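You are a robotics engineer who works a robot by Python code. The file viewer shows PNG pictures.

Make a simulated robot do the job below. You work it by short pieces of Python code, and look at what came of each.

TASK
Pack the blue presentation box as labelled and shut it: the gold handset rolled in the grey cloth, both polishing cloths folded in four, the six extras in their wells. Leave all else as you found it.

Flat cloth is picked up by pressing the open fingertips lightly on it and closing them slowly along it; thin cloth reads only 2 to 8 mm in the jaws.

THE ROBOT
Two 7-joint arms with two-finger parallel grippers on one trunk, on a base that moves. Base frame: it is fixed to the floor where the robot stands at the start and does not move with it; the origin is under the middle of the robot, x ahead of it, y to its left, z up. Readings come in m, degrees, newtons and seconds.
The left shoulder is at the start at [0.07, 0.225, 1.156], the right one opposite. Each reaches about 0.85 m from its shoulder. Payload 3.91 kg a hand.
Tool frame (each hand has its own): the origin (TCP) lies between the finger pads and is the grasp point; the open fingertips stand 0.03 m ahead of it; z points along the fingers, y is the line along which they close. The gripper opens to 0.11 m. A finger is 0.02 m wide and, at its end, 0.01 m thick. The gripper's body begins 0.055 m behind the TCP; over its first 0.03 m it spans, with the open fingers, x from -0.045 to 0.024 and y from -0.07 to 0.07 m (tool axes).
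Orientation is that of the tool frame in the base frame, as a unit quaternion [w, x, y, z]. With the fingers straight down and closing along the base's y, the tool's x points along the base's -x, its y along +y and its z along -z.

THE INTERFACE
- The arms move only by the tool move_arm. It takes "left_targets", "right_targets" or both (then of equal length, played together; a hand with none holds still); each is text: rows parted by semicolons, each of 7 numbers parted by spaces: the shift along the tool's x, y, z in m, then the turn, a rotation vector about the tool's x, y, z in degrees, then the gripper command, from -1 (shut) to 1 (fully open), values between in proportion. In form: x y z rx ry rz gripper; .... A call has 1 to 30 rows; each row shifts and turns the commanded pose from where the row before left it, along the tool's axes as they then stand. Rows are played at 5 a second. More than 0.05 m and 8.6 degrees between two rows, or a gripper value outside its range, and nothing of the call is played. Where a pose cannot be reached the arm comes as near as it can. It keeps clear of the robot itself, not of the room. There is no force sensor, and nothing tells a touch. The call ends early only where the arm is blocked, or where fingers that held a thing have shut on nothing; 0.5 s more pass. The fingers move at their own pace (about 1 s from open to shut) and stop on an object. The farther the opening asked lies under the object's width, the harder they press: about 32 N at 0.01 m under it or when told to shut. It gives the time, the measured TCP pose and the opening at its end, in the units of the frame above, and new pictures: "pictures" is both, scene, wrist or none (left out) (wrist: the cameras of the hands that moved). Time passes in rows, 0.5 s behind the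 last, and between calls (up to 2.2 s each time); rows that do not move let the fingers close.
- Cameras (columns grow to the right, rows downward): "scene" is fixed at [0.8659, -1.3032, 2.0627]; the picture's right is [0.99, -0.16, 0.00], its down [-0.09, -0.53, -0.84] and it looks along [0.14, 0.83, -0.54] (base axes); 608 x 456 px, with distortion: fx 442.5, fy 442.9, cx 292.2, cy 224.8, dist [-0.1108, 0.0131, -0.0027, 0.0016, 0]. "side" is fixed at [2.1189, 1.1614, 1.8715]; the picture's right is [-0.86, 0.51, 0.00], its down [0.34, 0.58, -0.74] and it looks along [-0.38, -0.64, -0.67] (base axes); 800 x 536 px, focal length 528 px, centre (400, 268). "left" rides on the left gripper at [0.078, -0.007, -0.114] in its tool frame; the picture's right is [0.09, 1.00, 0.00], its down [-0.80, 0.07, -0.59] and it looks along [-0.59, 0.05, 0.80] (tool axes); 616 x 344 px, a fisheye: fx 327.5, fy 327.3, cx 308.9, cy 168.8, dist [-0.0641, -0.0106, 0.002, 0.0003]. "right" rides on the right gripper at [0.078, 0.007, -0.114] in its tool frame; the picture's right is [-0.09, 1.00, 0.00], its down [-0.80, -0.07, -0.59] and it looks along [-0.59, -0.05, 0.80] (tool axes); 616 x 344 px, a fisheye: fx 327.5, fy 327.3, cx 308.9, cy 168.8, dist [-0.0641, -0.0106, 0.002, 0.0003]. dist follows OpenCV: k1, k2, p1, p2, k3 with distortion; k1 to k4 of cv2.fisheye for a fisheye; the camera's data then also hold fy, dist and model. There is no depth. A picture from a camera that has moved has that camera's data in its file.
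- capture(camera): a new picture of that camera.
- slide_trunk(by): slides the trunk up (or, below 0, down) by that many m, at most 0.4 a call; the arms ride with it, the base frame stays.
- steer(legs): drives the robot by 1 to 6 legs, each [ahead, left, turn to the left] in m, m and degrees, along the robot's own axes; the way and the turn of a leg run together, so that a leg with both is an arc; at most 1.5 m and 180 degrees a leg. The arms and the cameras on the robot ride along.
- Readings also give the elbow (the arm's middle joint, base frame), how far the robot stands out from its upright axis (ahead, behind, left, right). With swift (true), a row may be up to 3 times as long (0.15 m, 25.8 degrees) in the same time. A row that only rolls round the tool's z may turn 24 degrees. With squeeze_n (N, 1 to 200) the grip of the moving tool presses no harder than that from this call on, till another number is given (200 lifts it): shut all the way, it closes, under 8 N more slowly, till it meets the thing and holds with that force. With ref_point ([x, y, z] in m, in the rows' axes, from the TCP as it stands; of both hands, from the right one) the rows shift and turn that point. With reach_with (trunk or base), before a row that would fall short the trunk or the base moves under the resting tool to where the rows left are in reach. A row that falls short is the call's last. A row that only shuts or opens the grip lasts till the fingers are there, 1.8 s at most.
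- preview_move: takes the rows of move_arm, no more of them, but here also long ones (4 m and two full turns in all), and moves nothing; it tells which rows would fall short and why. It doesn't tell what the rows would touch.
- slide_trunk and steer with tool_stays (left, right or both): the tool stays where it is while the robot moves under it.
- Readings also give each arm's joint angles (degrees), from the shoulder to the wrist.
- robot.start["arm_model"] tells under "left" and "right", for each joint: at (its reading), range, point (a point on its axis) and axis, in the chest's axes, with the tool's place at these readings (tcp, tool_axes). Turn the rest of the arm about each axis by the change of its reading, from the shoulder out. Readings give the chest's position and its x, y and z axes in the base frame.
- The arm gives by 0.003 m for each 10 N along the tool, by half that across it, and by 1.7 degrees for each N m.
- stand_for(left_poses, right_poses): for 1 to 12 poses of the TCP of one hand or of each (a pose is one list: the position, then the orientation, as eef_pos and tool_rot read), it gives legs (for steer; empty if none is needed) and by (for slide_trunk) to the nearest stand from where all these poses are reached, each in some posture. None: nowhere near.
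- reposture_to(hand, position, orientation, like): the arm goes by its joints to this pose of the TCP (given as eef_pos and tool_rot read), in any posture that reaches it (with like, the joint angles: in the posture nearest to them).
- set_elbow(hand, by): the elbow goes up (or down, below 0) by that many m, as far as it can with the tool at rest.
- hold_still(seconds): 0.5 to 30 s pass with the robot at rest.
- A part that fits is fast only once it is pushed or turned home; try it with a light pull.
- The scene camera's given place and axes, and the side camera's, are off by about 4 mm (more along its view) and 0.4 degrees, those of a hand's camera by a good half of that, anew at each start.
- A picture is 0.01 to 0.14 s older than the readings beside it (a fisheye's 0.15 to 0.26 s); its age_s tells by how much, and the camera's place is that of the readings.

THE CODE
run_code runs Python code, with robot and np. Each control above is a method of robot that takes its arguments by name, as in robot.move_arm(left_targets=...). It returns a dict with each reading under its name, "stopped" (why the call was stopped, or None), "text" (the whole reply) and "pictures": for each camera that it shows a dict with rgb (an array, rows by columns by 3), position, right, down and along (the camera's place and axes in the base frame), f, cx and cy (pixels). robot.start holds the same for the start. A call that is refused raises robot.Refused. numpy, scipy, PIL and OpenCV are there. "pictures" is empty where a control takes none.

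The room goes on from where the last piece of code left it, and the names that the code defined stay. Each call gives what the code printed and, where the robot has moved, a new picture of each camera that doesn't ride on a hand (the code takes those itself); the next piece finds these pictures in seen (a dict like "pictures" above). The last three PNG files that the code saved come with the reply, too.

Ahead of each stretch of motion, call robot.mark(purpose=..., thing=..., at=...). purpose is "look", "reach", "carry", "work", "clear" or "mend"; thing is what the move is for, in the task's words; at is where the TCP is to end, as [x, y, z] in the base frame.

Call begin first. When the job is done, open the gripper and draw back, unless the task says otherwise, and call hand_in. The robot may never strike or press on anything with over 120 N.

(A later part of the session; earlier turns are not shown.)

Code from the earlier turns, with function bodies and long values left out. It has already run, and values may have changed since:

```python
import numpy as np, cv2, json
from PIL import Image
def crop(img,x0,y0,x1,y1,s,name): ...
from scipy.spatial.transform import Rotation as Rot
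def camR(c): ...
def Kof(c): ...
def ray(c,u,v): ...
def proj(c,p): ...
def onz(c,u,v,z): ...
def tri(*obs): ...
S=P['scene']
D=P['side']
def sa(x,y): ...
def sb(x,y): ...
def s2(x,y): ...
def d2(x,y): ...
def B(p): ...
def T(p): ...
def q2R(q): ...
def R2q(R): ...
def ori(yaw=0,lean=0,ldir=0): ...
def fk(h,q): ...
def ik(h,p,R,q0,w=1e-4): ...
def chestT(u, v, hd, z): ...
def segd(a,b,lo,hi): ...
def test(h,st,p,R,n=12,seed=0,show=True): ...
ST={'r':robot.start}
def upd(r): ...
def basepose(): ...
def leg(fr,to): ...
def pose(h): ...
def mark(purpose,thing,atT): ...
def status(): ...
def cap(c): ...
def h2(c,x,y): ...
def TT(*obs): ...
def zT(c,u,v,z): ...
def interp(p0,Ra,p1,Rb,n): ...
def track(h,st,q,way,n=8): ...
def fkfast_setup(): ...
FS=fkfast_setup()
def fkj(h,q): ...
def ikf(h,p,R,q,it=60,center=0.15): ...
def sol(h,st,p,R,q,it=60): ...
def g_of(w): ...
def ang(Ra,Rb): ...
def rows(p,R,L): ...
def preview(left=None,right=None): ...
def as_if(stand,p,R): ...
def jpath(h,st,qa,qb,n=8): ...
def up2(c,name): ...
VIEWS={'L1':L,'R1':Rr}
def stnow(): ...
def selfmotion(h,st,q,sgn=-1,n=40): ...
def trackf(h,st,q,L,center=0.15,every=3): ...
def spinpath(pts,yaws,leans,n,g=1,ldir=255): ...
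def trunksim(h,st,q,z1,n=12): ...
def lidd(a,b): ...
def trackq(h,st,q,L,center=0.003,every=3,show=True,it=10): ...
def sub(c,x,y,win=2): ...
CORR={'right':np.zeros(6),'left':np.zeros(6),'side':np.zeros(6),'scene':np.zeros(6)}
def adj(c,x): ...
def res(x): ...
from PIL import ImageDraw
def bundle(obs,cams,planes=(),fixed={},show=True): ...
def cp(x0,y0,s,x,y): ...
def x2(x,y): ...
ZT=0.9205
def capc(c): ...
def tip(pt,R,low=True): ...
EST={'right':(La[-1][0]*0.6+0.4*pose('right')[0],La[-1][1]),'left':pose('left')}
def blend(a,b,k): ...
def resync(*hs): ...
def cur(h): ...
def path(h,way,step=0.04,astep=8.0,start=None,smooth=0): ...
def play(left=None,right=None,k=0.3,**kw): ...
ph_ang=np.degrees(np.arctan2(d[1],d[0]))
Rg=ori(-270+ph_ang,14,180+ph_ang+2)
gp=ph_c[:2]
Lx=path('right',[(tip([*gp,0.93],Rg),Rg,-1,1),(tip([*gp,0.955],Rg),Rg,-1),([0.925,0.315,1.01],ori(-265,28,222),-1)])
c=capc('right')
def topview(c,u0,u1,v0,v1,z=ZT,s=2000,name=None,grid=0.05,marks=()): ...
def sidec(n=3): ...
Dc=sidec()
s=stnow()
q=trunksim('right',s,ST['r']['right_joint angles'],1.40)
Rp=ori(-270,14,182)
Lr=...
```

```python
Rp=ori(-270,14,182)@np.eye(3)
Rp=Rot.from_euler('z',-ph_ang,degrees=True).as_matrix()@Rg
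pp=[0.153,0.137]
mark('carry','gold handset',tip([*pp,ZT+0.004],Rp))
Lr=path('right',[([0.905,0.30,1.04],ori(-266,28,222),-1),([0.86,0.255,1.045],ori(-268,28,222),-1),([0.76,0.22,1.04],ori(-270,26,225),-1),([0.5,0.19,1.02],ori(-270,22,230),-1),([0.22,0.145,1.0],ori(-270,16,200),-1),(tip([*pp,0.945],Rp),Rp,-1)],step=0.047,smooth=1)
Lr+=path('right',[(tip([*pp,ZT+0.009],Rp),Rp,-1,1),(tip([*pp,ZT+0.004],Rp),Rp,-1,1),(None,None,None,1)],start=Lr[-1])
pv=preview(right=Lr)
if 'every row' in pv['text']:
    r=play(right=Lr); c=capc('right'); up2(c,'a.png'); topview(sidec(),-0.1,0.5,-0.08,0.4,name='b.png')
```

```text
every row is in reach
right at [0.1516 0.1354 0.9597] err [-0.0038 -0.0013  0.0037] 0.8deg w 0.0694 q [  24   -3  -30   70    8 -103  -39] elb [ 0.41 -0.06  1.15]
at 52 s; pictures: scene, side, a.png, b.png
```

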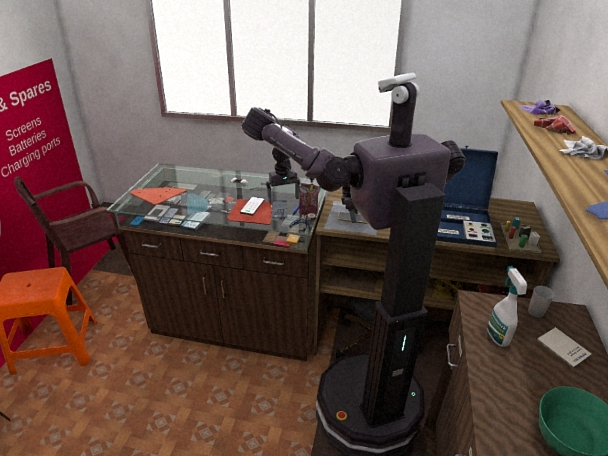

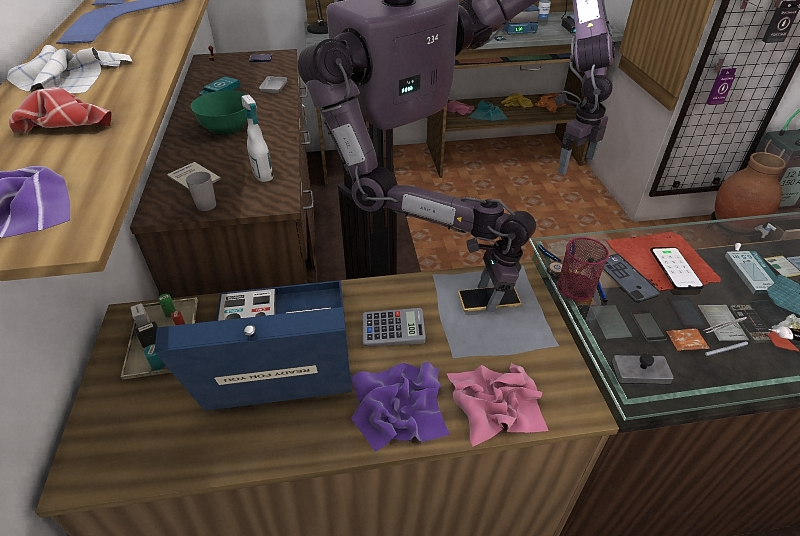

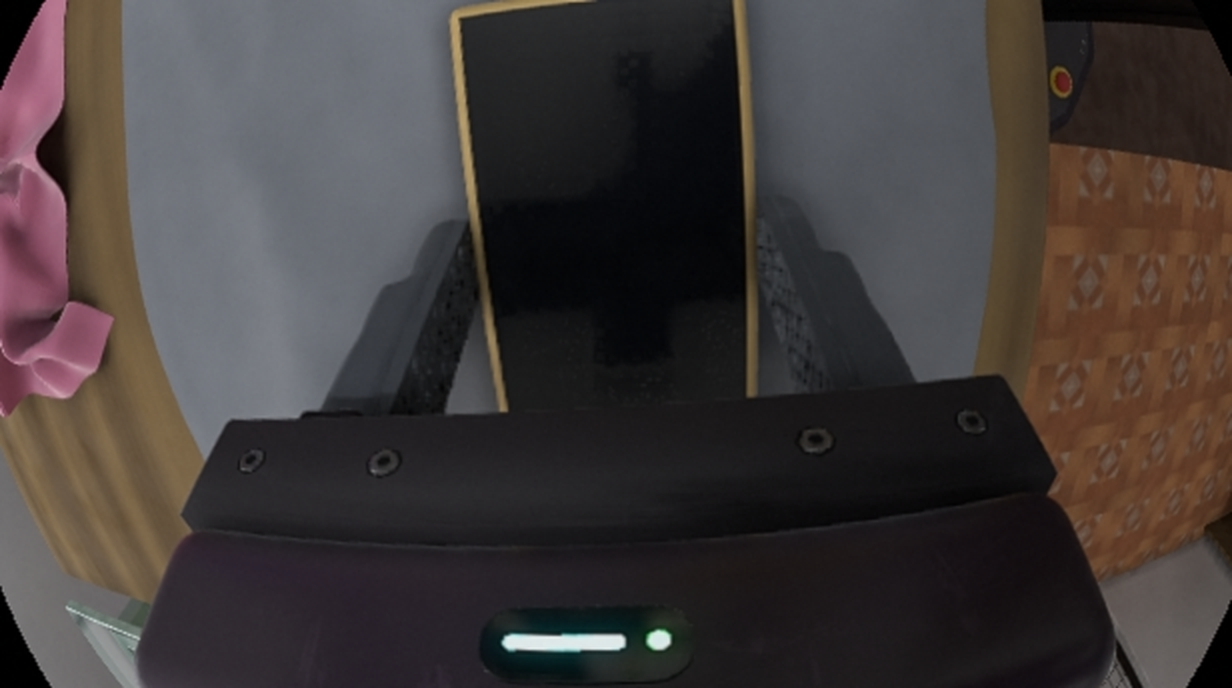

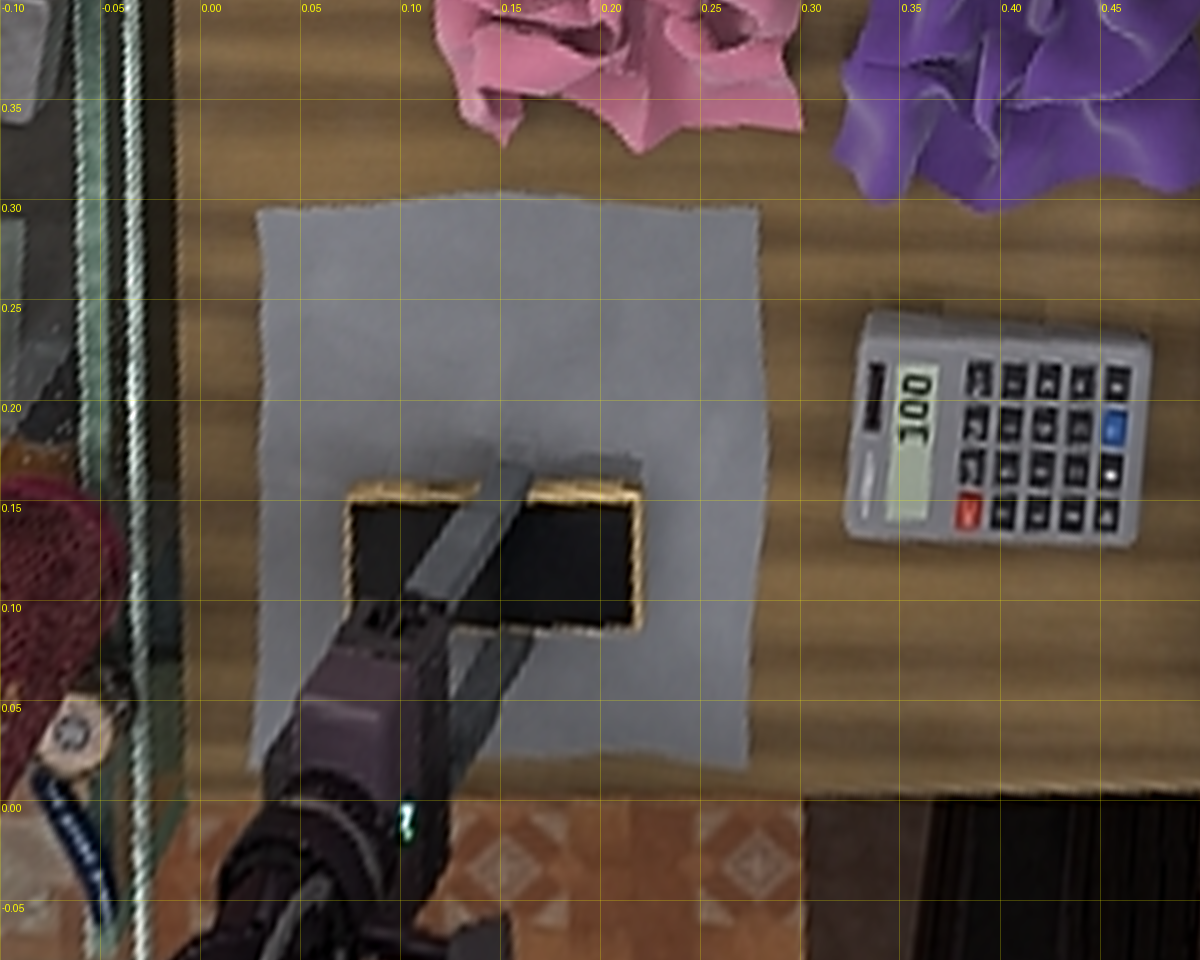

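```python
resync('right')
def leanv(yaw,t):
    """t>0: wrist leans away from the robot (+v), t<0 toward it"""
    return ori(yaw,abs(t),90 if t>=0 else 270)
def foldway(u,yaw):
    W=[]
    for v,z,t in [(0.03,0.95,-30),(0.03,0.922,-30),(0.06,0.99,-10),(0.12,0.99,15),(0.165,0.94,35),(0.2,0.99,15),(0.29,0.95,10),(0.29,0.922,10),(0.24,1.03,-5),(0.15,1.03,-25),(0.08,0.93,-45)]:
        R=leanv(yaw,t); W.append((tip([u,v,z],R),R,0))
    return W
sN=(0.18,-0.275,0,1.414)
def as_now(stand,p,R):
    u,v,az=basepose(); Ra=Rot.from_euler('z',az-90-stand[2],degrees=True).as_matrix()
    return Ra@(np.array(p)-[stand[0],stand[1],0])+[u,v,0],Ra@R
def fromq(h,st,q):
    c,Rc=chestT(*st); p,R,_,_=fkj(h,q); return (Rc@p+c,Rc@R,0)
ql=ST['r']['left_joint angles']; qr=ST['r']['right_joint angles']
for yaw in(0,-179):
    print('LEFT yaw',yaw); st0=fromq('left',sN,ql)
    Lx=path('left',[([0.0,0.08,1.12],ori(yaw/2),0),([0.05,0.02,1.03],leanv(yaw,-25),0)]+foldway(0.06,yaw),start=st0); o=trackq('left',sN,ql,Lx,every=5,center=0.04,it=14)
for yaw in(0,179):
    print('RIGHT yaw',yaw); st0=fromq('right',sN,qr)
    Lx=path('right',[([0.25,0.02,1.0],leanv(yaw,-25),0)]+foldway(0.24,yaw),start=st0); o=trackq('right',sN,qr,Lx,every=5,center=0.04,it=14)
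```

```text
LEFT yaw 0
0 [-0.09  0.14  1.15] 0.000 [-42. 133.  30. 120. -57.  16. 151.] [-0.26 -0.05  1.56] shelf 0.83 lid 0.66
5 [0.02 0.05 1.08] 0.040 [-66. 143.  47. 137. -57. -21. 172.] [-0.21  0.02  1.5 ] shelf 0.76 lid 0.60
10 [0.06 0.02 0.95] 0.314 [-66. 147.  50. 135. -84. -52. 172.] [-0.19  0.03  1.51] shelf 0.75 lid 0.61
15 [0.06 0.09 1.02] 0.093 [-66. 147.  45. 116. -49.   0. 172.] [-0.2   0.03  1.51] shelf 0.77 lid 0.55
20 [0.06 0.17 0.97] 0.247 [-66. 147.  34.  76. -46.  51. 156.] [-0.2   0.03  1.51] shelf 0.83 lid 0.64
25 [0.06 0.26 0.99] 0.223 [-66. 147.  41.  77. -47.  30. 157.] [-0.2   0.03  1.51] shelf 0.83 lid 0.62
30 [0.06 0.25 1.06] 0.121 [-66. 147.  49.  93. -52.   9. 160.] [-0.19  0.03  1.51] shelf 0.81 lid 0.55
35 [0.06 0.11 1.01] 0.244 [-66. 147.  54. 130. -79. -51. 172.] [-0.19  0.03  1.51] shelf 0.74 lid 0.58
37 [0.06 0.07 0.96] 0.882 [-66. 124. 131. 144. -37. -96.  98.] [-0.28 -0.05  1.5 ] shelf 0.83 lid 0.77
LEFT yaw -179
0 [-0.11  0.15  1.16] 0.000 [-40. 133.  27. 117. -57.  19. 140.] [-0.26 -0.06  1.56] shelf 0.83 lid 0.67
5 [-0.06  0.12  1.14] 0.000 [-44. 137.  31. 124. -53.  14. 114.] [-0.24 -0.04  1.57] shelf 0.83 lid 0.64
10 [-0.01  0.09  1.12] 0.000 [-50. 142.  36. 129. -51.   9.  88.] [-0.22 -0.01  1.56] shelf 0.80 lid 0.61
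15 [0.02 0.06 1.09] 0.001 [-64. 147.  46. 134. -59. -10.  64.] [-0.2   0.03  1.52] shelf 0.75 lid 0.60
20 [0.04 0.04 1.05] 0.087 [-66. 147.  46. 138. -62. -34.  41.] [-0.2   0.03  1.51] shelf 0.76 lid 0.61
25 [0.06 0.02 0.98] 0.284 [-66. 147.  43. 140. -84. -65.  54.] [-0.2   0.03  1.51] shelf 0.76 lid 0.64
30 [0.06 0.08 1.02] 0.088 [-66. 147.  43. 122. -48. -10.  -1.] [-0.2   0.03  1.51] shelf 0.77 lid 0.56
35 [0.06 0.16 0.99] 0.201 [-66. 147.  39.  85. -49.  40. -20.] [-0.2   0.03  1.51] shelf 0.83 lid 0.60
40 [0.06 0.23 1.01] 0.193 [-66. 147.  42.  82. -50.  29. -21.] [-0.2   0.03  1.51] shelf 0.83 lid 0.60
45 [0.06 0.26 1.02] 0.171 [-66. 147.  45.  86. -48.  16. -20.] [-0.2   0.03  1.51] shelf 0.83 lid 0.58
50 [0.06 0.13 1.04] 0.112 [-66. 147.  42. 127. -49. -42.   4.] [-0.2   0.03  1.51] shelf 0.77 lid 0.56
53 [0.06 0.07 0.96] 0.024 [ -32.   20.  -39.  120.   41.  -36. -172.] [-0.13 -0.35  1.16] shelf 0.79 lid 0.58
RIGHT yaw 0
0 [0.26 0.21 0.97] 0.000 [  18.   -0.  -31.   80.   11. -103.  -35.] [ 0.39 -0.1   1.14] shelf 0.38 lid 0.31
5 [0.25 0.09 0.99] 0.000 [ -3.  19. -46. 116.  32. -91.  -3.] [ 0.49 -0.21  1.13] shelf 0.37 lid 0.40
10 [0.24 0.02 0.95] 0.000 [  31.   38. -105.  118.   45.  -78.   58.] [ 0.57 -0.08  1.2 ] shelf 0.31 lid 0.46
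15 [0.24 0.09 1.02] 0.000 [   1.    7.  -36.  112.   21. -112.   16.] [ 0.43 -0.19  1.12] shelf 0.38 lid 0.39
20 [0.24 0.17 0.97] 0.032 [  26.  -13.  -12.   59.    8. -115.   10.] [ 0.33 -0.06  1.16] shelf 0.38 lid 0.29
25 [0.24 0.26 0.99] 0.000 [  29.  -11.  -15.   65.    7. -107.   12.] [ 0.34 -0.05  1.17] shelf 0.38 lid 0.29
30 [0.24 0.25 1.06] 0.000 [  21.   -4.  -24.   90.   10. -106.   15.] [ 0.38 -0.08  1.14] shelf 0.38 lid 0.31
35 [0.24 0.11 1.01] 0.000 [ 25.  39. -81. 121.  23. -80.  61.] [ 0.58 -0.1   1.2 ] shelf 0.30 lid 0.43
37 [0.24 0.07 0.96] 0.000 [  61.   23. -140.  113.   51.  -83.   84.] [0.51 0.03 1.27] shelf 0.32 lid 0.36
RIGHT yaw 179
0 [0.26 0.22 0.96] 0.000 [  22.   -0.  -33.   75.    5. -104.  -42.] [ 0.39 -0.08  1.14] shelf 0.38 lid 0.32
5 [0.26 0.15 0.98] 0.000 [  11.   12.  -43.   99.   -8. -103.  -57.] [ 0.46 -0.14  1.13] shelf 0.38 lid 0.37
10 [0.25 0.08 0.99] 0.000 [  5.  27. -51. 117. -22. -95. -71.] [ 0.53 -0.17  1.14] shelf 0.35 lid 0.43
15 [0.24 0.02 0.98] 0.000 [ 33.  41. -88. 124. -31. -83. -59.] [ 0.59 -0.08  1.21] shelf 0.29 lid 0.44
20 [0.24 0.08 1.02] 0.000 [ -11.  -12.  -13.  115.  -50. -109. -121.] [ 0.34 -0.25  1.12] shelf 0.38 lid 0.40
25 [0.24 0.16 0.99] 0.039 [  17.  -16.   -5.   75.  -14. -115. -152.] [ 0.32 -0.1   1.15] shelf 0.38 lid 0.30
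30 [0.24 0.23 1.01] 0.000 [  24.  -14.   -7.   73.  -17. -113. -149.] [ 0.33 -0.07  1.16] shelf 0.38 lid 0.30
35 [0.24 0.26 1.02] 0.000 [  24.  -12.   -8.   77.  -31. -104. -137.] [ 0.34 -0.07  1.15] shelf 0.38 lid 0.29
40 [0.24 0.13 1.04] 0.000 [  8.  28. -44. 120. -34. -85. -95.] [ 0.53 -0.16  1.15] shelf 0.35 lid 0.41
43 [0.24 0.07 0.96] 0.000 [  66.   25. -132.  116.   -1.  -83.  -50.] [0.52 0.04 1.29] shelf 0.30 lid 0.36
at 52 s; pictures: none, as the robot has not moved
```

```python
s=stnow()
selfmotion('left',s,ql,sgn=-1,n=40)
for p,R in [([0.04,0.02,1.10],leanv(0,-25)),([0.0,0.08,1.14],leanv(0,-30)),([-0.05,0.12,1.16],leanv(0,-35))]:
    for qn in ([0,25,-50,116,30,-90,0],[20,50,-70,120,-40,-60,-90]):
        q,e,pts=sol('left',sN,p,R,qn); print(p,'%.3f'%e,q.round(0),pts[3].round(2))
    q,e,pts=sol('left',sN,p,R,[0,25,-50,116,30,-90,0]); jpath('left',s,ql,q)
q,e,pts=sol('left',sN,[0.04,0.02,1.10],leanv(0,-25),[0,25,-50,116,30,-90,0])
Lx=path('left',foldway(0.06,0),start=fromq('left',sN,q)); o=trackq('left',sN,q,Lx,every=3,center=0.04,it=14)
```

```text
[-42. 130.  30. 115. -60.  18. 144.] [-0.15 -0.39  1.56] 0.0000
[-48. 125.  39. 114. -68.  15. 142.] [-0.16 -0.39  1.53] 0.0000
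[-55. 121.  49. 113. -74.  12. 140.] [-0.17 -0.4   1.5 ] 0.0000
[-63. 119.  60. 112. -79.   9. 138.] [-0.18 -0.4   1.48] 0.0000
[-66. 118.  64. 112. -81.   8. 138.] [-0.18 -0.41  1.47] 0.0074
[0.04, 0.02, 1.1] 0.037 [  3.  55. -63. 144.  40. -91.  35.] [-0.28 -0.19  1.23]
[0.04, 0.02, 1.1] 0.025 [ 108.   26. -128.  144.  -70.  -37. -153.] [-0.16  0.06  1.49]
   0.00 tcp [-0.13 -0.12  1.17] z [-0.  0. -1.] wr [-0.13 -0.12  1.36] elb [-0.14 -0.38  1.57]
   0.12 tcp [-0.16 -0.12  1.14] z [-0.05  0.23 -0.97] wr [-0.15 -0.17  1.32] elb [-0.15 -0.43  1.54]
   0.25 tcp [-0.17 -0.12  1.12] z [-0.13  0.43 -0.89] wr [-0.15 -0.2   1.29] elb [-0.16 -0.48  1.51]
   0.38 tcp [-0.17 -0.12  1.11] z [-0.22  0.58 -0.79] wr [-0.12 -0.23  1.25] elb [-0.16 -0.51  1.47]
   0.50 tcp [-0.15 -0.12  1.1 ] z [-0.33  0.64 -0.69] wr [-0.09 -0.24  1.23] elb [-0.15 -0.53  1.42]
   0.62 tcp [-0.12 -0.12  1.09] z [-0.44  0.62 -0.65] wr [-0.04 -0.24  1.21] elb [-0.14 -0.54  1.37]
   0.75 tcp [-0.08 -0.13  1.08] z [-0.48  0.54 -0.69] wr [ 0.01 -0.23  1.21] elb [-0.13 -0.54  1.32]
   0.88 tcp [-0.02 -0.14  1.08] z [-0.43  0.43 -0.79] wr [ 0.06 -0.23  1.23] elb [-0.12 -0.53  1.27]
   1.00 tcp [ 0.06 -0.17  1.08] z [-0.27  0.31 -0.91] wr [ 0.11 -0.22  1.25] elb [-0.1  -0.5   1.23]
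[0.0, 0.08, 1.14] 0.026 [-10.  42. -36. 144.  46. -93.   6.] [-0.24 -0.23  1.18]
[0.0, 0.08, 1.14] 0.036 [ 117.   49. -129.  144.  -66.  -35. -172.] [-0.26 -0.02  1.5 ]
   0.00 tcp [-0.13 -0.12  1.17] z [-0.  0. -1.] wr [-0.13 -0.12  1.36] elb [-0.14 -0.38  1.57]
   0.12 tcp [-0.15 -0.11  1.15] z [-0.03  0.29 -0.96] wr [-0.14 -0.16  1.33] elb [-0.16 -0.43  1.53]
   0.25 tcp [-0.16 -0.09  1.14] z [-0.1   0.53 -0.84] wr [-0.14 -0.19  1.3 ] elb [-0.16 -0.48  1.49]
   0.38 tcp [-0.16 -0.08  1.14] z [-0.22  0.69 -0.69] wr [-0.12 -0.21  1.27] elb [-0.16 -0.52  1.45]
   0.50 tcp [-0.16 -0.07  1.15] z [-0.37  0.75 -0.55] wr [-0.09 -0.22  1.25] elb [-0.15 -0.54  1.39]
   0.62 tcp [-0.15 -0.08  1.15] z [-0.52  0.69 -0.5 ] wr [-0.05 -0.22  1.25] elb [-0.13 -0.56  1.34]
   0.75 tcp [-0.13 -0.1   1.14] z [-0.59  0.57 -0.57] wr [-0.02 -0.21  1.25] elb [-0.1  -0.56  1.28]
   0.88 tcp [-0.08 -0.12  1.13] z [-0.52  0.45 -0.73] wr [ 0.02 -0.21  1.27] elb [-0.07 -0.54  1.23]
   1.00 tcp [-0.   -0.13  1.12] z [-0.27  0.38 -0.88] wr [ 0.05 -0.21  1.29] elb [-0.04 -0.52  1.19]
[-0.05, 0.12, 1.16] 0.004 [-16.  21. -15. 144.  46. -92. -20.] [-0.15 -0.27  1.14]
[-0.05, 0.12, 1.16] 0.122 [  94.   74. -102.  143.  -69.  -38. -172.] [-0.33 -0.11  1.42]
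   0.00 tcp [-0.13 -0.12  1.17] z [-0.  0. -1.] wr [-0.13 -0.12  1.36] elb [-0.14 -0.38  1.57]
   0.12 tcp [-0.14 -0.1   1.15] z [ 0.    0.33 -0.94] wr [-0.14 -0.16  1.33] elb [-0.16 -0.44  1.52]
   0.25 tcp [-0.15 -0.07  1.16] z [-0.07  0.61 -0.79] wr [-0.14 -0.19  1.31] elb [-0.16 -0.49  1.47]
   0.38 tcp [-0.16 -0.05  1.17] z [-0.21  0.78 -0.59] wr [-0.12 -0.2   1.29] elb [-0.15 -0.54  1.41]
   0.50 tcp [-0.18 -0.06  1.19] z [-0.41  0.8  -0.43] wr [-0.1  -0.21  1.28] elb [-0.13 -0.56  1.35]
   0.62 tcp [-0.18 -0.08  1.2 ] z [-0.59  0.71 -0.39] wr [-0.07 -0.21  1.27] elb [-0.09 -0.57  1.28]
   0.75 tcp [-0.17 -0.1   1.19] z [-0.66  0.57 -0.49] wr [-0.05 -0.21  1.28] elb [-0.05 -0.56  1.22]
   0.88 tcp [-0.13 -0.12  1.17] z [-0.56  0.48 -0.67] wr [-0.02 -0.21  1.3 ] elb [ 0.   -0.54  1.17]
   1.00 tcp [-0.05 -0.12  1.16] z [-0.29  0.49 -0.82] wr [ 0.   -0.21  1.31] elb [ 0.06 -0.5   1.14]
0 [0.03 0.03 1.04] 0.000 [  6.  55. -70. 140.  36. -84.  43.] [-0.28 -0.18  1.23] shelf 0.82 lid 0.62
3 [0.06 0.02 0.95] 0.000 [ 23.  51. -96. 124.  36. -70.  60.] [-0.27 -0.13  1.23] shelf 0.83 lid 0.60
6 [0.06 0.06 1.02] 0.000 [-19.   7. -17. 127. -19. -97.  38.] [-0.07 -0.29  1.13] shelf 0.81 lid 0.56
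9 [0.06 0.1  1.02] 0.010 [  -4.   -7.  -11.  110.  -12. -115.   22.] [-0.01 -0.21  1.12] shelf 0.79 lid 0.51
12 [0.06 0.16 0.99] 0.046 [  16.   -9.   -7.   80.   -2. -115.   13.] [ 0.   -0.11  1.14] shelf 0.79 lid 0.47
15 [0.06 0.19 1.  ] 0.029 [  19.   -8.   -8.   80.   -0. -115.   11.] [-0.   -0.09  1.14] shelf 0.78 lid 0.47
18 [0.06 0.26 0.99] 0.000 [  26.   -7.   -9.   70.    1. -108.   10.] [-0.01 -0.06  1.16] shelf 0.78 lid 0.46
21 [0.06 0.27 0.99] 0.000 [  25.   -6.  -10.   71.    1. -102.   10.] [-0.01 -0.06  1.15] shelf 0.78 lid 0.46
24 [0.06 0.21 1.06] 0.000 [   8.    2.  -18.  106.    3. -103.   15.] [-0.05 -0.14  1.12] shelf 0.77 lid 0.50
27 [0.06 0.13 1.04] 0.000 [ -7.  31. -37. 126.  10. -79.  38.] [-0.19 -0.22  1.15] shelf 0.81 lid 0.55
30 [0.06 0.07 0.96] 0.000 [  22.   44. -101.  116.   68.  -57.   35.] [-0.24 -0.13  1.2 ] shelf 0.83 lid 0.58
at 52 s; pictures: none, as the robot has not moved
```

```python
import time
def sol_noq7(h,st,p,R,q,it=40):
    old=FS[h][7]; rg=old.copy(); rg[:,6]=[-1000,1000]; FS[h]=FS[h][:7]+(rg,)
    try: return sol(h,st,p,R,q,it)
    finally: FS[h]=FS[h][:7]+(old,)
seeds={'F':[[-30,135,20,100,-60,40,130],[-60,120,-10,40,-30,70,90],[20,130,-30,120,-70,20,150]],'U':[[110,50,-125,110,-60,20,180],[90,60,-130,50,-60,30,160],[130,40,-120,135,-60,20,200]],'N':[[15,15,-25,95,0,-95,20],[10,50,-70,130,30,-85,40]]}
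t0=time.time()
for vb,z in[(-0.36,1.10),(-0.34,1.20),(-0.31,1.30),(-0.29,1.42)]:
    print('base v',vb,'chest',z)
    for zz in(0.95,1.04,1.18):
        line=''
        for v in(0.04,0.16,0.29,0.37):
            for t in(-40,0,30):
                f=''
                for k,qs in seeds.items():
                    ok=False
                    for q0 in qs:
                        q,e,pts=sol_noq7('left',(0.18,vb,0,z),[0.07,v,zz],leanv(0,t),q0,30)
                        fam='N' if q[5]<-55 else('F' if q[1]>90 else 'U')
                        if e<0.002 and fam==k and pts[3][2]>1.05: ok=True;break
                    f+=k if ok else '.'
                line+=f+' '
            line+='| '
        print('  z',zz,line)
print(time.time()-t0)
```

```text
base v -0.36 chest 1.1
  z 0.95 .U. .U. .U. | .U. .U. ... | .U. ... ... | .U. ... ... | 
  z 1.04 FU. .U. .U. | .U. .U. ... | .U. ... ... | .U. ... ... | 
  z 1.18 FU. .U. ... | .U. ... ... | .U. ... ... | .UN ... ... | 
base v -0.34 chest 1.2
  z 0.95 .U. .U. .U. | .U. .U. .U. | .U. .U. ... | .U. ..N ... | 
  z 1.04 ... .U. .U. | .U. .U. ... | .U. .U. ... | .U. ..N ... | 
  z 1.18 FU. .U. ... | .U. .U. ... | .U. ... ... | .UN ... ... | 
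base v -0.31 chest 1.3
  z 0.95 .UN .U. .U. | .U. .U. .U. | .U. .UN ... | .U. ..N ... | 
  z 1.04 ... .U. .U. | .U. .U. .U. | .U. .U. ... | .UN ..N ... | 
  z 1.18 ... FU. .U. | .UN .U. ... | .UN .U. ... | .UN ... ... | 
base v -0.29 chest 1.42
  z 0.95 ..N .UN .U. | ..N .UN .U. | .U. .UN ... | .U. ... ... | 
  z 1.04 ..N .UN .U. | ..N .UN .U. | .UN .UN ..N | .UN ..N ... | 
  z 1.18 ... .U. .U. | .UN .U. .U. | .UN .U. ... | .UN .UN ... | 
3.8272202014923096
at 52 s; pictures: none, as the robot has not moved
```

```python
Ld=path('right',[(tip([*pp,ZT+0.0038],Rp),Rp,-1,1),(None,None,0.58,1),(None,None,None,1)])
r=play(right=Ld,k=0.3)
mark('clear','gold handset',[0.2,0.11,1.03])
Lu=path('right',[(tip([*pp,0.95],Rp),Rp,0.58),([0.2,0.11,1.03],ori(-262,12,230),0.3)])
r=play(right=Lu,k=0.5)
topview(sidec(),-0.1,0.5,-0.08,0.4,name='b.png')
s=stnow(); qr=ST['r']['right_joint angles']
selfmotion('right',s,qr,sgn=1,n=60)
sU=(0.18,-0.30,0,1.31)
for p,R in [([0.25,0.05,1.05],leanv(180,-15))]:
    q,e,pts=sol('right',s,p,R,[110,45,-125,110,-60,20,0]); print(p,'%.3f'%e,q.round(0),pts[3].round(2)); jpath('right',s,qr,q)
```

```text
right at [0.156  0.1366 0.9537] err [ 0.0006 -0.0002 -0.0021] 0.6deg w 0.0866 q [  24   -3  -29   69    7 -103  -40] elb [ 0.41 -0.07  1.15]
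right at [0.204  0.1117 1.0275] err [ 0.004   0.0017 -0.0025] 0.6deg w 0.0714 q [  13    8  -31  100    4 -110  -43] elb [ 0.49 -0.09  1.13]
[  13.    9.  -32.  100.    8. -110.  -45.] [ 0.49 -0.09  1.13] 0.0000
[  16.   11.  -37.  100.   20. -110.  -52.] [ 0.5  -0.07  1.13] 0.0000
[  19.   13.  -42.   99.   31. -111.  -59.] [ 0.5  -0.06  1.14] 0.0000
[  22.   15.  -48.   97.   43. -113.  -66.] [ 0.5  -0.04  1.15] 0.0000
[  26.   17.  -54.   96.   54. -115.  -73.] [ 0.5  -0.02  1.16] 0.0000
[  27.   17.  -55.   95.   57. -115.  -75.] [ 0.5  -0.02  1.16] 0.0038
[0.25, 0.05, 1.05] 0.000 [  96.   25. -119.  117.  -71.  -20.   30.] [0.47 0.12 1.44]
   0.00 tcp [0.21 0.11 1.03] z [ 0.14  0.16 -0.98] wr [0.18 0.08 1.22] elb [ 0.49 -0.09  1.13]
   0.12 tcp [0.12 0.12 1.1 ] z [-0.1   0.46 -0.88] wr [0.14 0.03 1.26] elb [ 0.47 -0.04  1.15]
   0.25 tcp [0.05 0.1  1.15] z [-0.37  0.58 -0.73] wr [ 0.12 -0.01  1.29] elb [ 0.46 -0.    1.18]
   0.38 tcp [0.   0.05 1.18] z [-0.59  0.53 -0.6 ] wr [ 0.12 -0.05  1.29] elb [0.45 0.03 1.21]
   0.50 tcp [-0.01 -0.    1.17] z [-0.71  0.39 -0.58] wr [ 0.13 -0.08  1.28] elb [0.44 0.07 1.25]
   0.62 tcp [ 0.01 -0.04  1.14] z [-0.71  0.25 -0.66] wr [ 0.15 -0.08  1.26] elb [0.44 0.09 1.29]
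   0.75 tcp [ 0.07 -0.03  1.09] z [-0.57  0.18 -0.8 ] wr [ 0.17 -0.07  1.24] elb [0.44 0.11 1.34]
   0.88 tcp [ 0.15 -0.    1.06] z [-0.32  0.2  -0.93] wr [ 0.21 -0.04  1.23] elb [0.45 0.12 1.39]
   1.00 tcp [0.25 0.05 1.05] z [-0.    0.26 -0.97] wr [0.25 0.   1.23] elb [0.47 0.12 1.44]
at 54 s; pictures: scene, side, b.png
```

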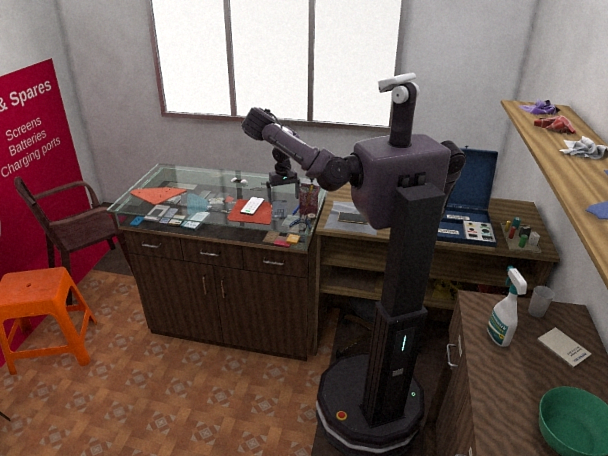

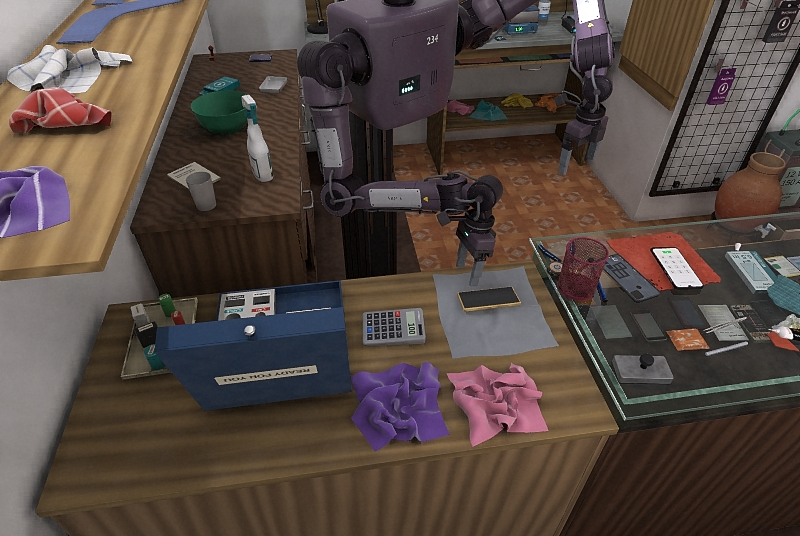

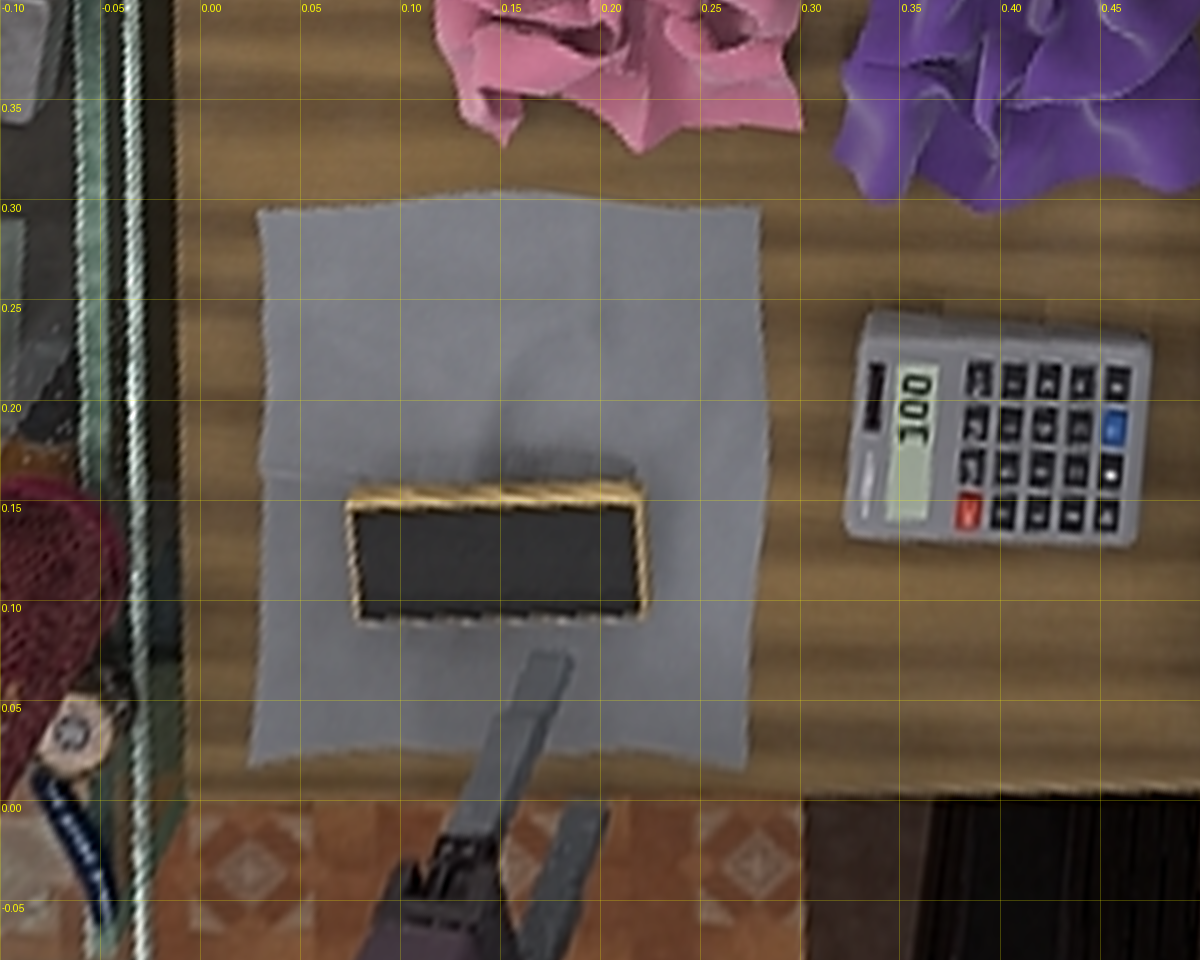

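```python
c=capc('right'); up2(c,'a.png'); Dc=sidec(); crop(Dc['rgb'],420,250,570,370,8,'b.png')
cl=capc('left'); up2(cl,'c.png')
```

```text
at 54 s; pictures: a.png, b.png, c.png
```

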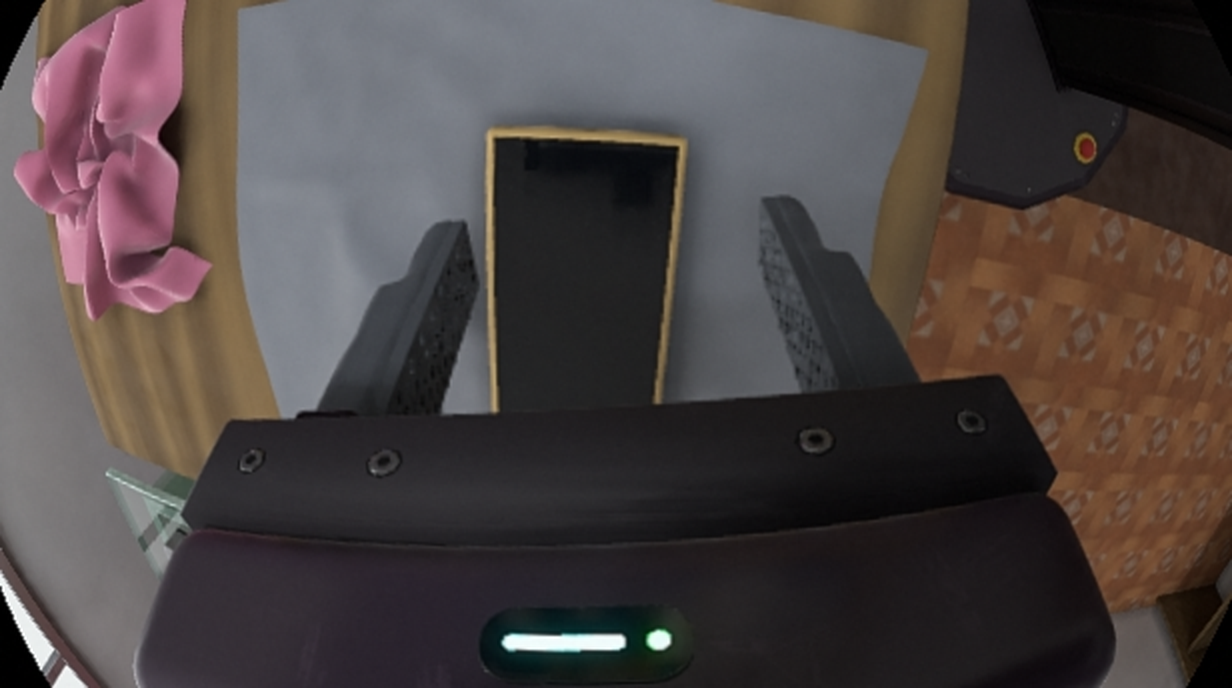

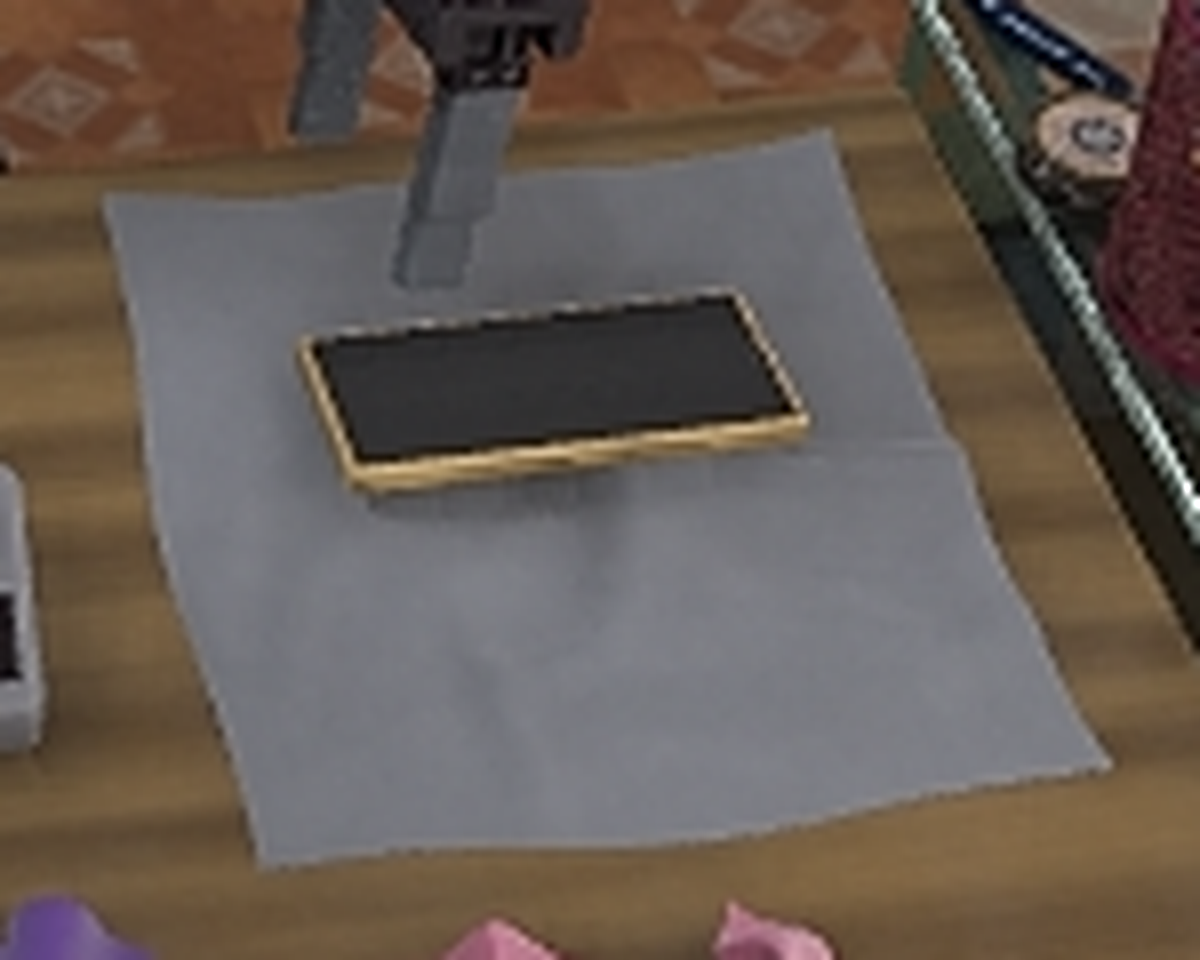

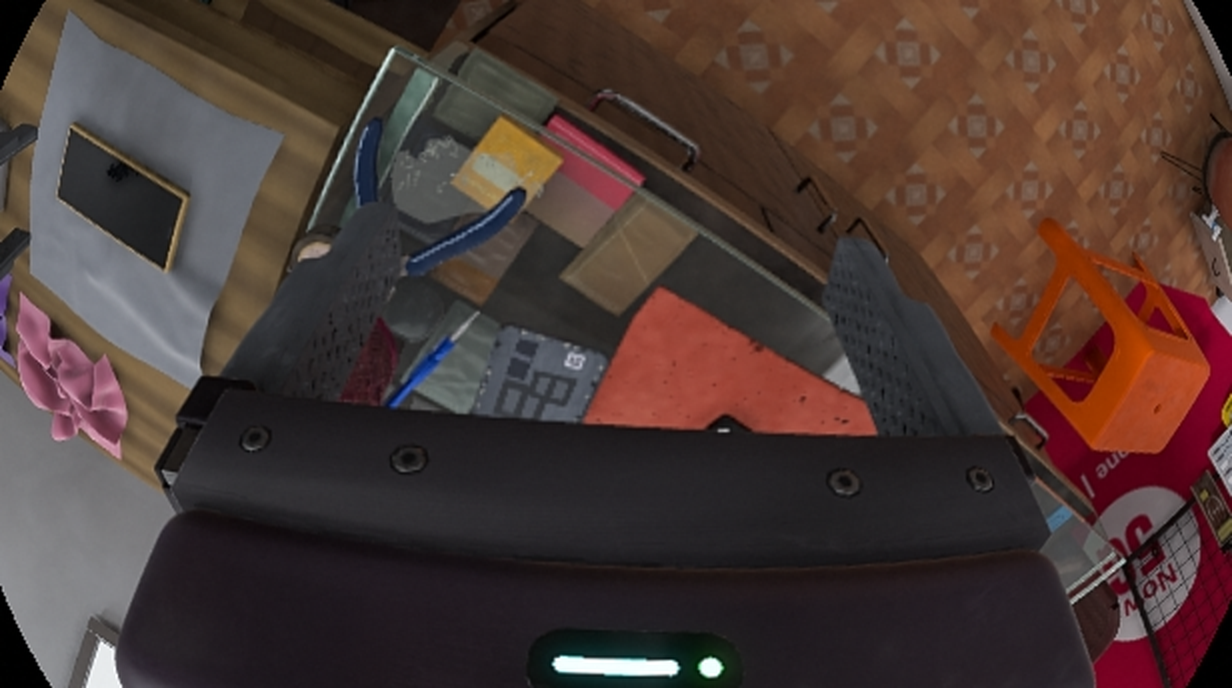

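```python
def d8(x,y): return (Dc,*cp(420,250,8,x,y))
print('near right',TT(d8(300,340),h2(c,686,140),h2(cl,73,124)))
print('far right',TT(d8(349,468),h2(c,488,129),h2(cl,57,198)))
print('near left',TT(d8(740,288),h2(cl,186,197)))
print('far left',TT(d8(808,416),h2(cl,165,270)))
print('cloth fr',TT(d8(104,194),h2(c,926,49),h2(cl,70,10)),'br',TT(d8(259,866),h2(c,239,10),h2(cl,31,272)))
def enh(im,name,lo=2,hi=98,box=None):
    g=cv2.GaussianBlur(cv2.cvtColor(im,cv2.COLOR_RGB2GRAY).astype(np.float32),(0,0),2); s_=g if box is None else g[box[0]:box[1],box[2]:box[3]]
    a,b=np.percentile(s_,[lo,hi]); return np.clip((g-a)/(b-a)*200+25,0,255).astype(np.uint8)
ims=[topview(x,0,0.3,0,0.32,s=1500) for x in (adj(D,CORR['side']),adj(VIEWS['L1'],CORR['left']),S,Dc,c,cl)]
E=[enh(i,None,box=(50,200,70,380)) for i in ims]
Image.fromarray(np.vstack([np.hstack(E[:3]),np.hstack(E[3:])])).save('a.png')
```

```text
near right (array([0.2232, 0.1026, 0.9288]), [0.0033, 0.0014, 0.0024])
far right (array([0.223 , 0.1693, 0.9395]), [0.004, 0.0016, 0.0034])
near left (array([0.0802, 0.099 , 0.9311]), [0.0016, 0.0016])
far left (array([0.0802, 0.1642, 0.9392]), [0.0011, 0.0011])
cloth fr (array([0.271 , 0.0201, 0.9213]), [0.0031, 0.0018, 0.0017]) br (array([0.2775, 0.2992, 0.922 ]), [0.0037, 0.0019, 0.0028])
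at 54 s; pictures: a.png
```

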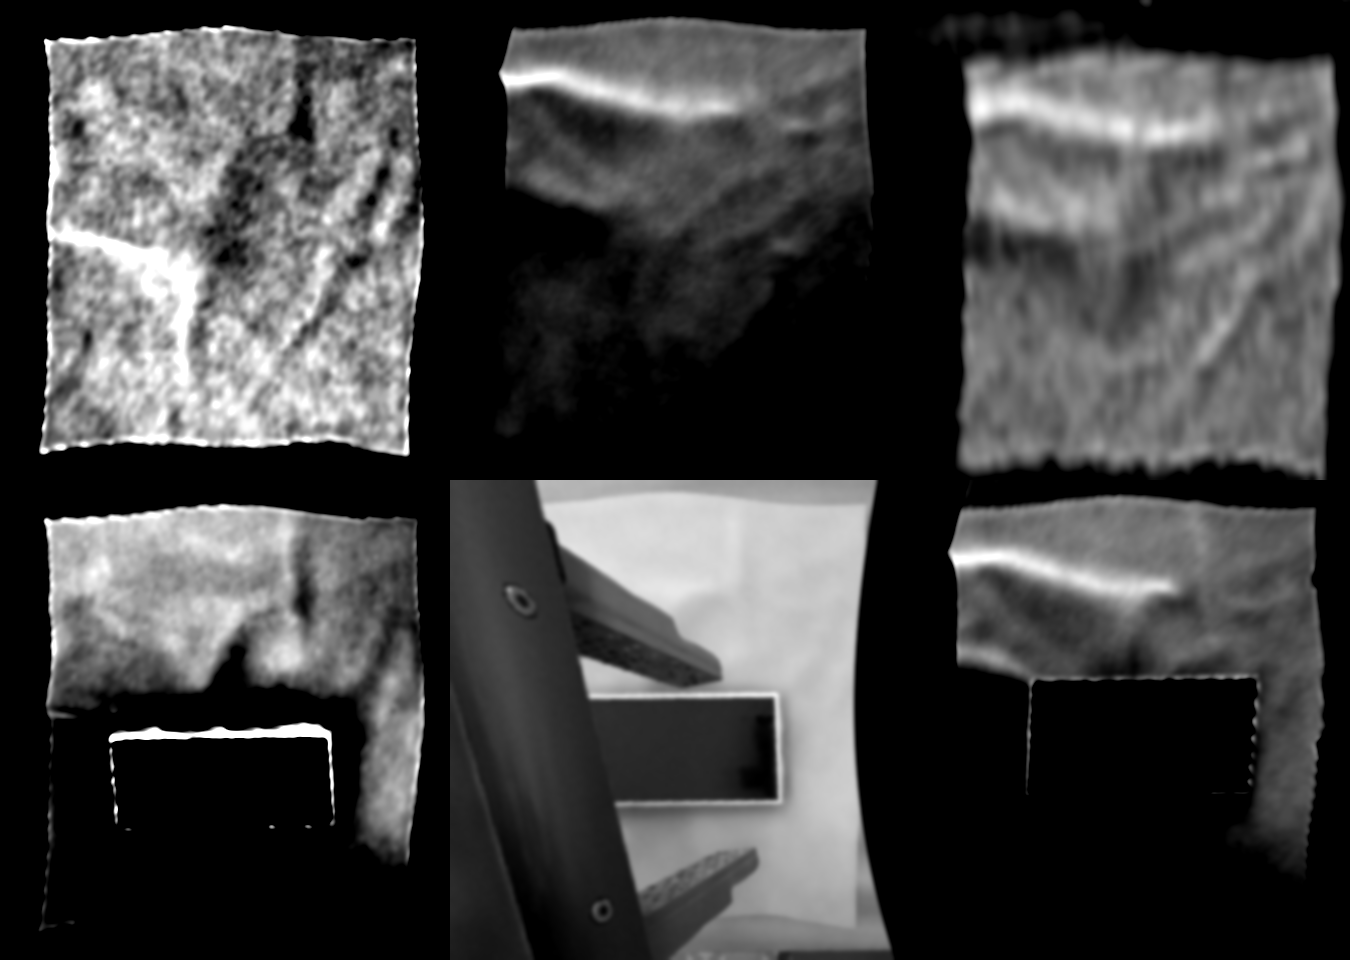

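```python
resync()
sU=(0.18,-0.30,0,1.414)
qr=ST['r']['right_joint angles']; ql=ST['r']['left_joint angles']
print(fromq('right',sU,qr)[0],fromq('left',sU,ql)[0])
for p,R in [([0.26,0.06,0.99],leanv(180,0)),([0.26,0.06,0.99],ori(180,25,180)),([0.26,0.06,0.99],ori(180,25,0))]:
    Lx=path('right',[(p,R,0)],start=fromq('right',sU,qr)); o=trackq('right',sU,qr,Lx,every=50,center=0.04,it=14)
    for sg in(1,-1):
        print(' dir',sg); selfmotion('right',sU,o[-1][0],sgn=sg,n=60)
```

```text
[0.2919 0.161  1.0298] [-0.1174  0.1311  1.1657]
0 [0.29 0.15 1.03] 0.000 [  11.    8.  -30.  102.    2. -109.  -49.] [ 0.44 -0.16  1.12] shelf 0.38 lid 0.34
14 [0.26 0.06 0.99] 0.000 [ -10.   -6.  -15.  111.  -32. -105. -135.] [ 0.37 -0.27  1.12] shelf 0.38 lid 0.39
 dir 1
[ -10.   -7.  -13.  111.  -36. -105. -133.] [ 0.36 -0.27  1.12] 0.0000
[ -10.  -11.   -9.  110.  -48. -107. -126.] [ 0.34 -0.26  1.12] 0.0000
[  -9.  -16.   -4.  108.  -59. -109. -120.] [ 0.32 -0.26  1.13] 0.0000
[  -8.  -21.    1.  107.  -71. -112. -115.] [ 0.3  -0.25  1.13] 0.0000
[  -7.  -23.    4.  106.  -76. -114. -112.] [ 0.29 -0.25  1.14] 0.0098
 dir -1
[ -10.   -4.  -16.  112.  -28. -105. -137.] [ 0.38 -0.27  1.12] 0.0000
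[ -10.   -1.  -20.  112.  -16. -104. -144.] [ 0.4  -0.27  1.12] 0.0000
[  -9.    3.  -25.  112.   -4. -104. -151.] [ 0.41 -0.26  1.11] 0.0000
[  -7.    6.  -29.  112.    8. -104. -158.] [ 0.43 -0.25  1.11] 0.0000
[  -5.    9.  -34.  112.   20. -104. -165.] [ 0.44 -0.24  1.12] 0.0000
[  -2.   11.  -38.  111.   32. -105. -172.] [ 0.45 -0.23  1.12] 0.0000
[  -1.   12.  -39.  111.   34. -105. -172.] [ 0.46 -0.22  1.12] 0.0037
0 [0.29 0.15 1.03] 0.000 [  12.    7.  -30.  100.    1. -111.  -48.] [ 0.43 -0.15  1.13] shelf 0.38 lid 0.34
14 [0.26 0.06 0.99] 0.017 [   6.    8.  -42.  102.  -18. -115. -123.] [ 0.44 -0.19  1.12] shelf 0.38 lid 0.43
 dir 1
[   7.    9.  -43.  102.  -14. -115. -125.] [ 0.44 -0.18  1.12] 0.0000
[  10.   12.  -49.  102.   -2. -114. -132.] [ 0.46 -0.17  1.12] 0.0000
[  13.   15.  -54.  102.    9. -115. -139.] [ 0.47 -0.16  1.13] 0.0000
[  17.   16.  -60.  102.   21. -115. -145.] [ 0.47 -0.14  1.14] 0.0010
[  18.   17.  -62.  101.   24. -115. -148.] [ 0.48 -0.13  1.14] 0.0025
 dir -1
[   6.    7.  -40.  101.  -22. -115. -121.] [ 0.43 -0.19  1.12] 0.0014
0 [0.29 0.15 1.03] 0.000 [  10.    8.  -29.  103.    2. -107.  -49.] [ 0.44 -0.17  1.12] shelf 0.38 lid 0.34
14 [0.26 0.06 0.99] 0.065 [ -16.  -23.    9.  115.  -22. -100. -172.] [ 0.29 -0.29  1.14] shelf 0.38 lid 0.34
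 dir 1
[ -15.  -23.   11.  115.  -25. -100. -170.] [ 0.29 -0.29  1.14] 0.0067
 dir -1
[ -16.  -22.    9.  115.  -20. -100. -172.] [ 0.29 -0.29  1.14] 0.0039
at 54 s; pictures: none, as the robot has not moved
```

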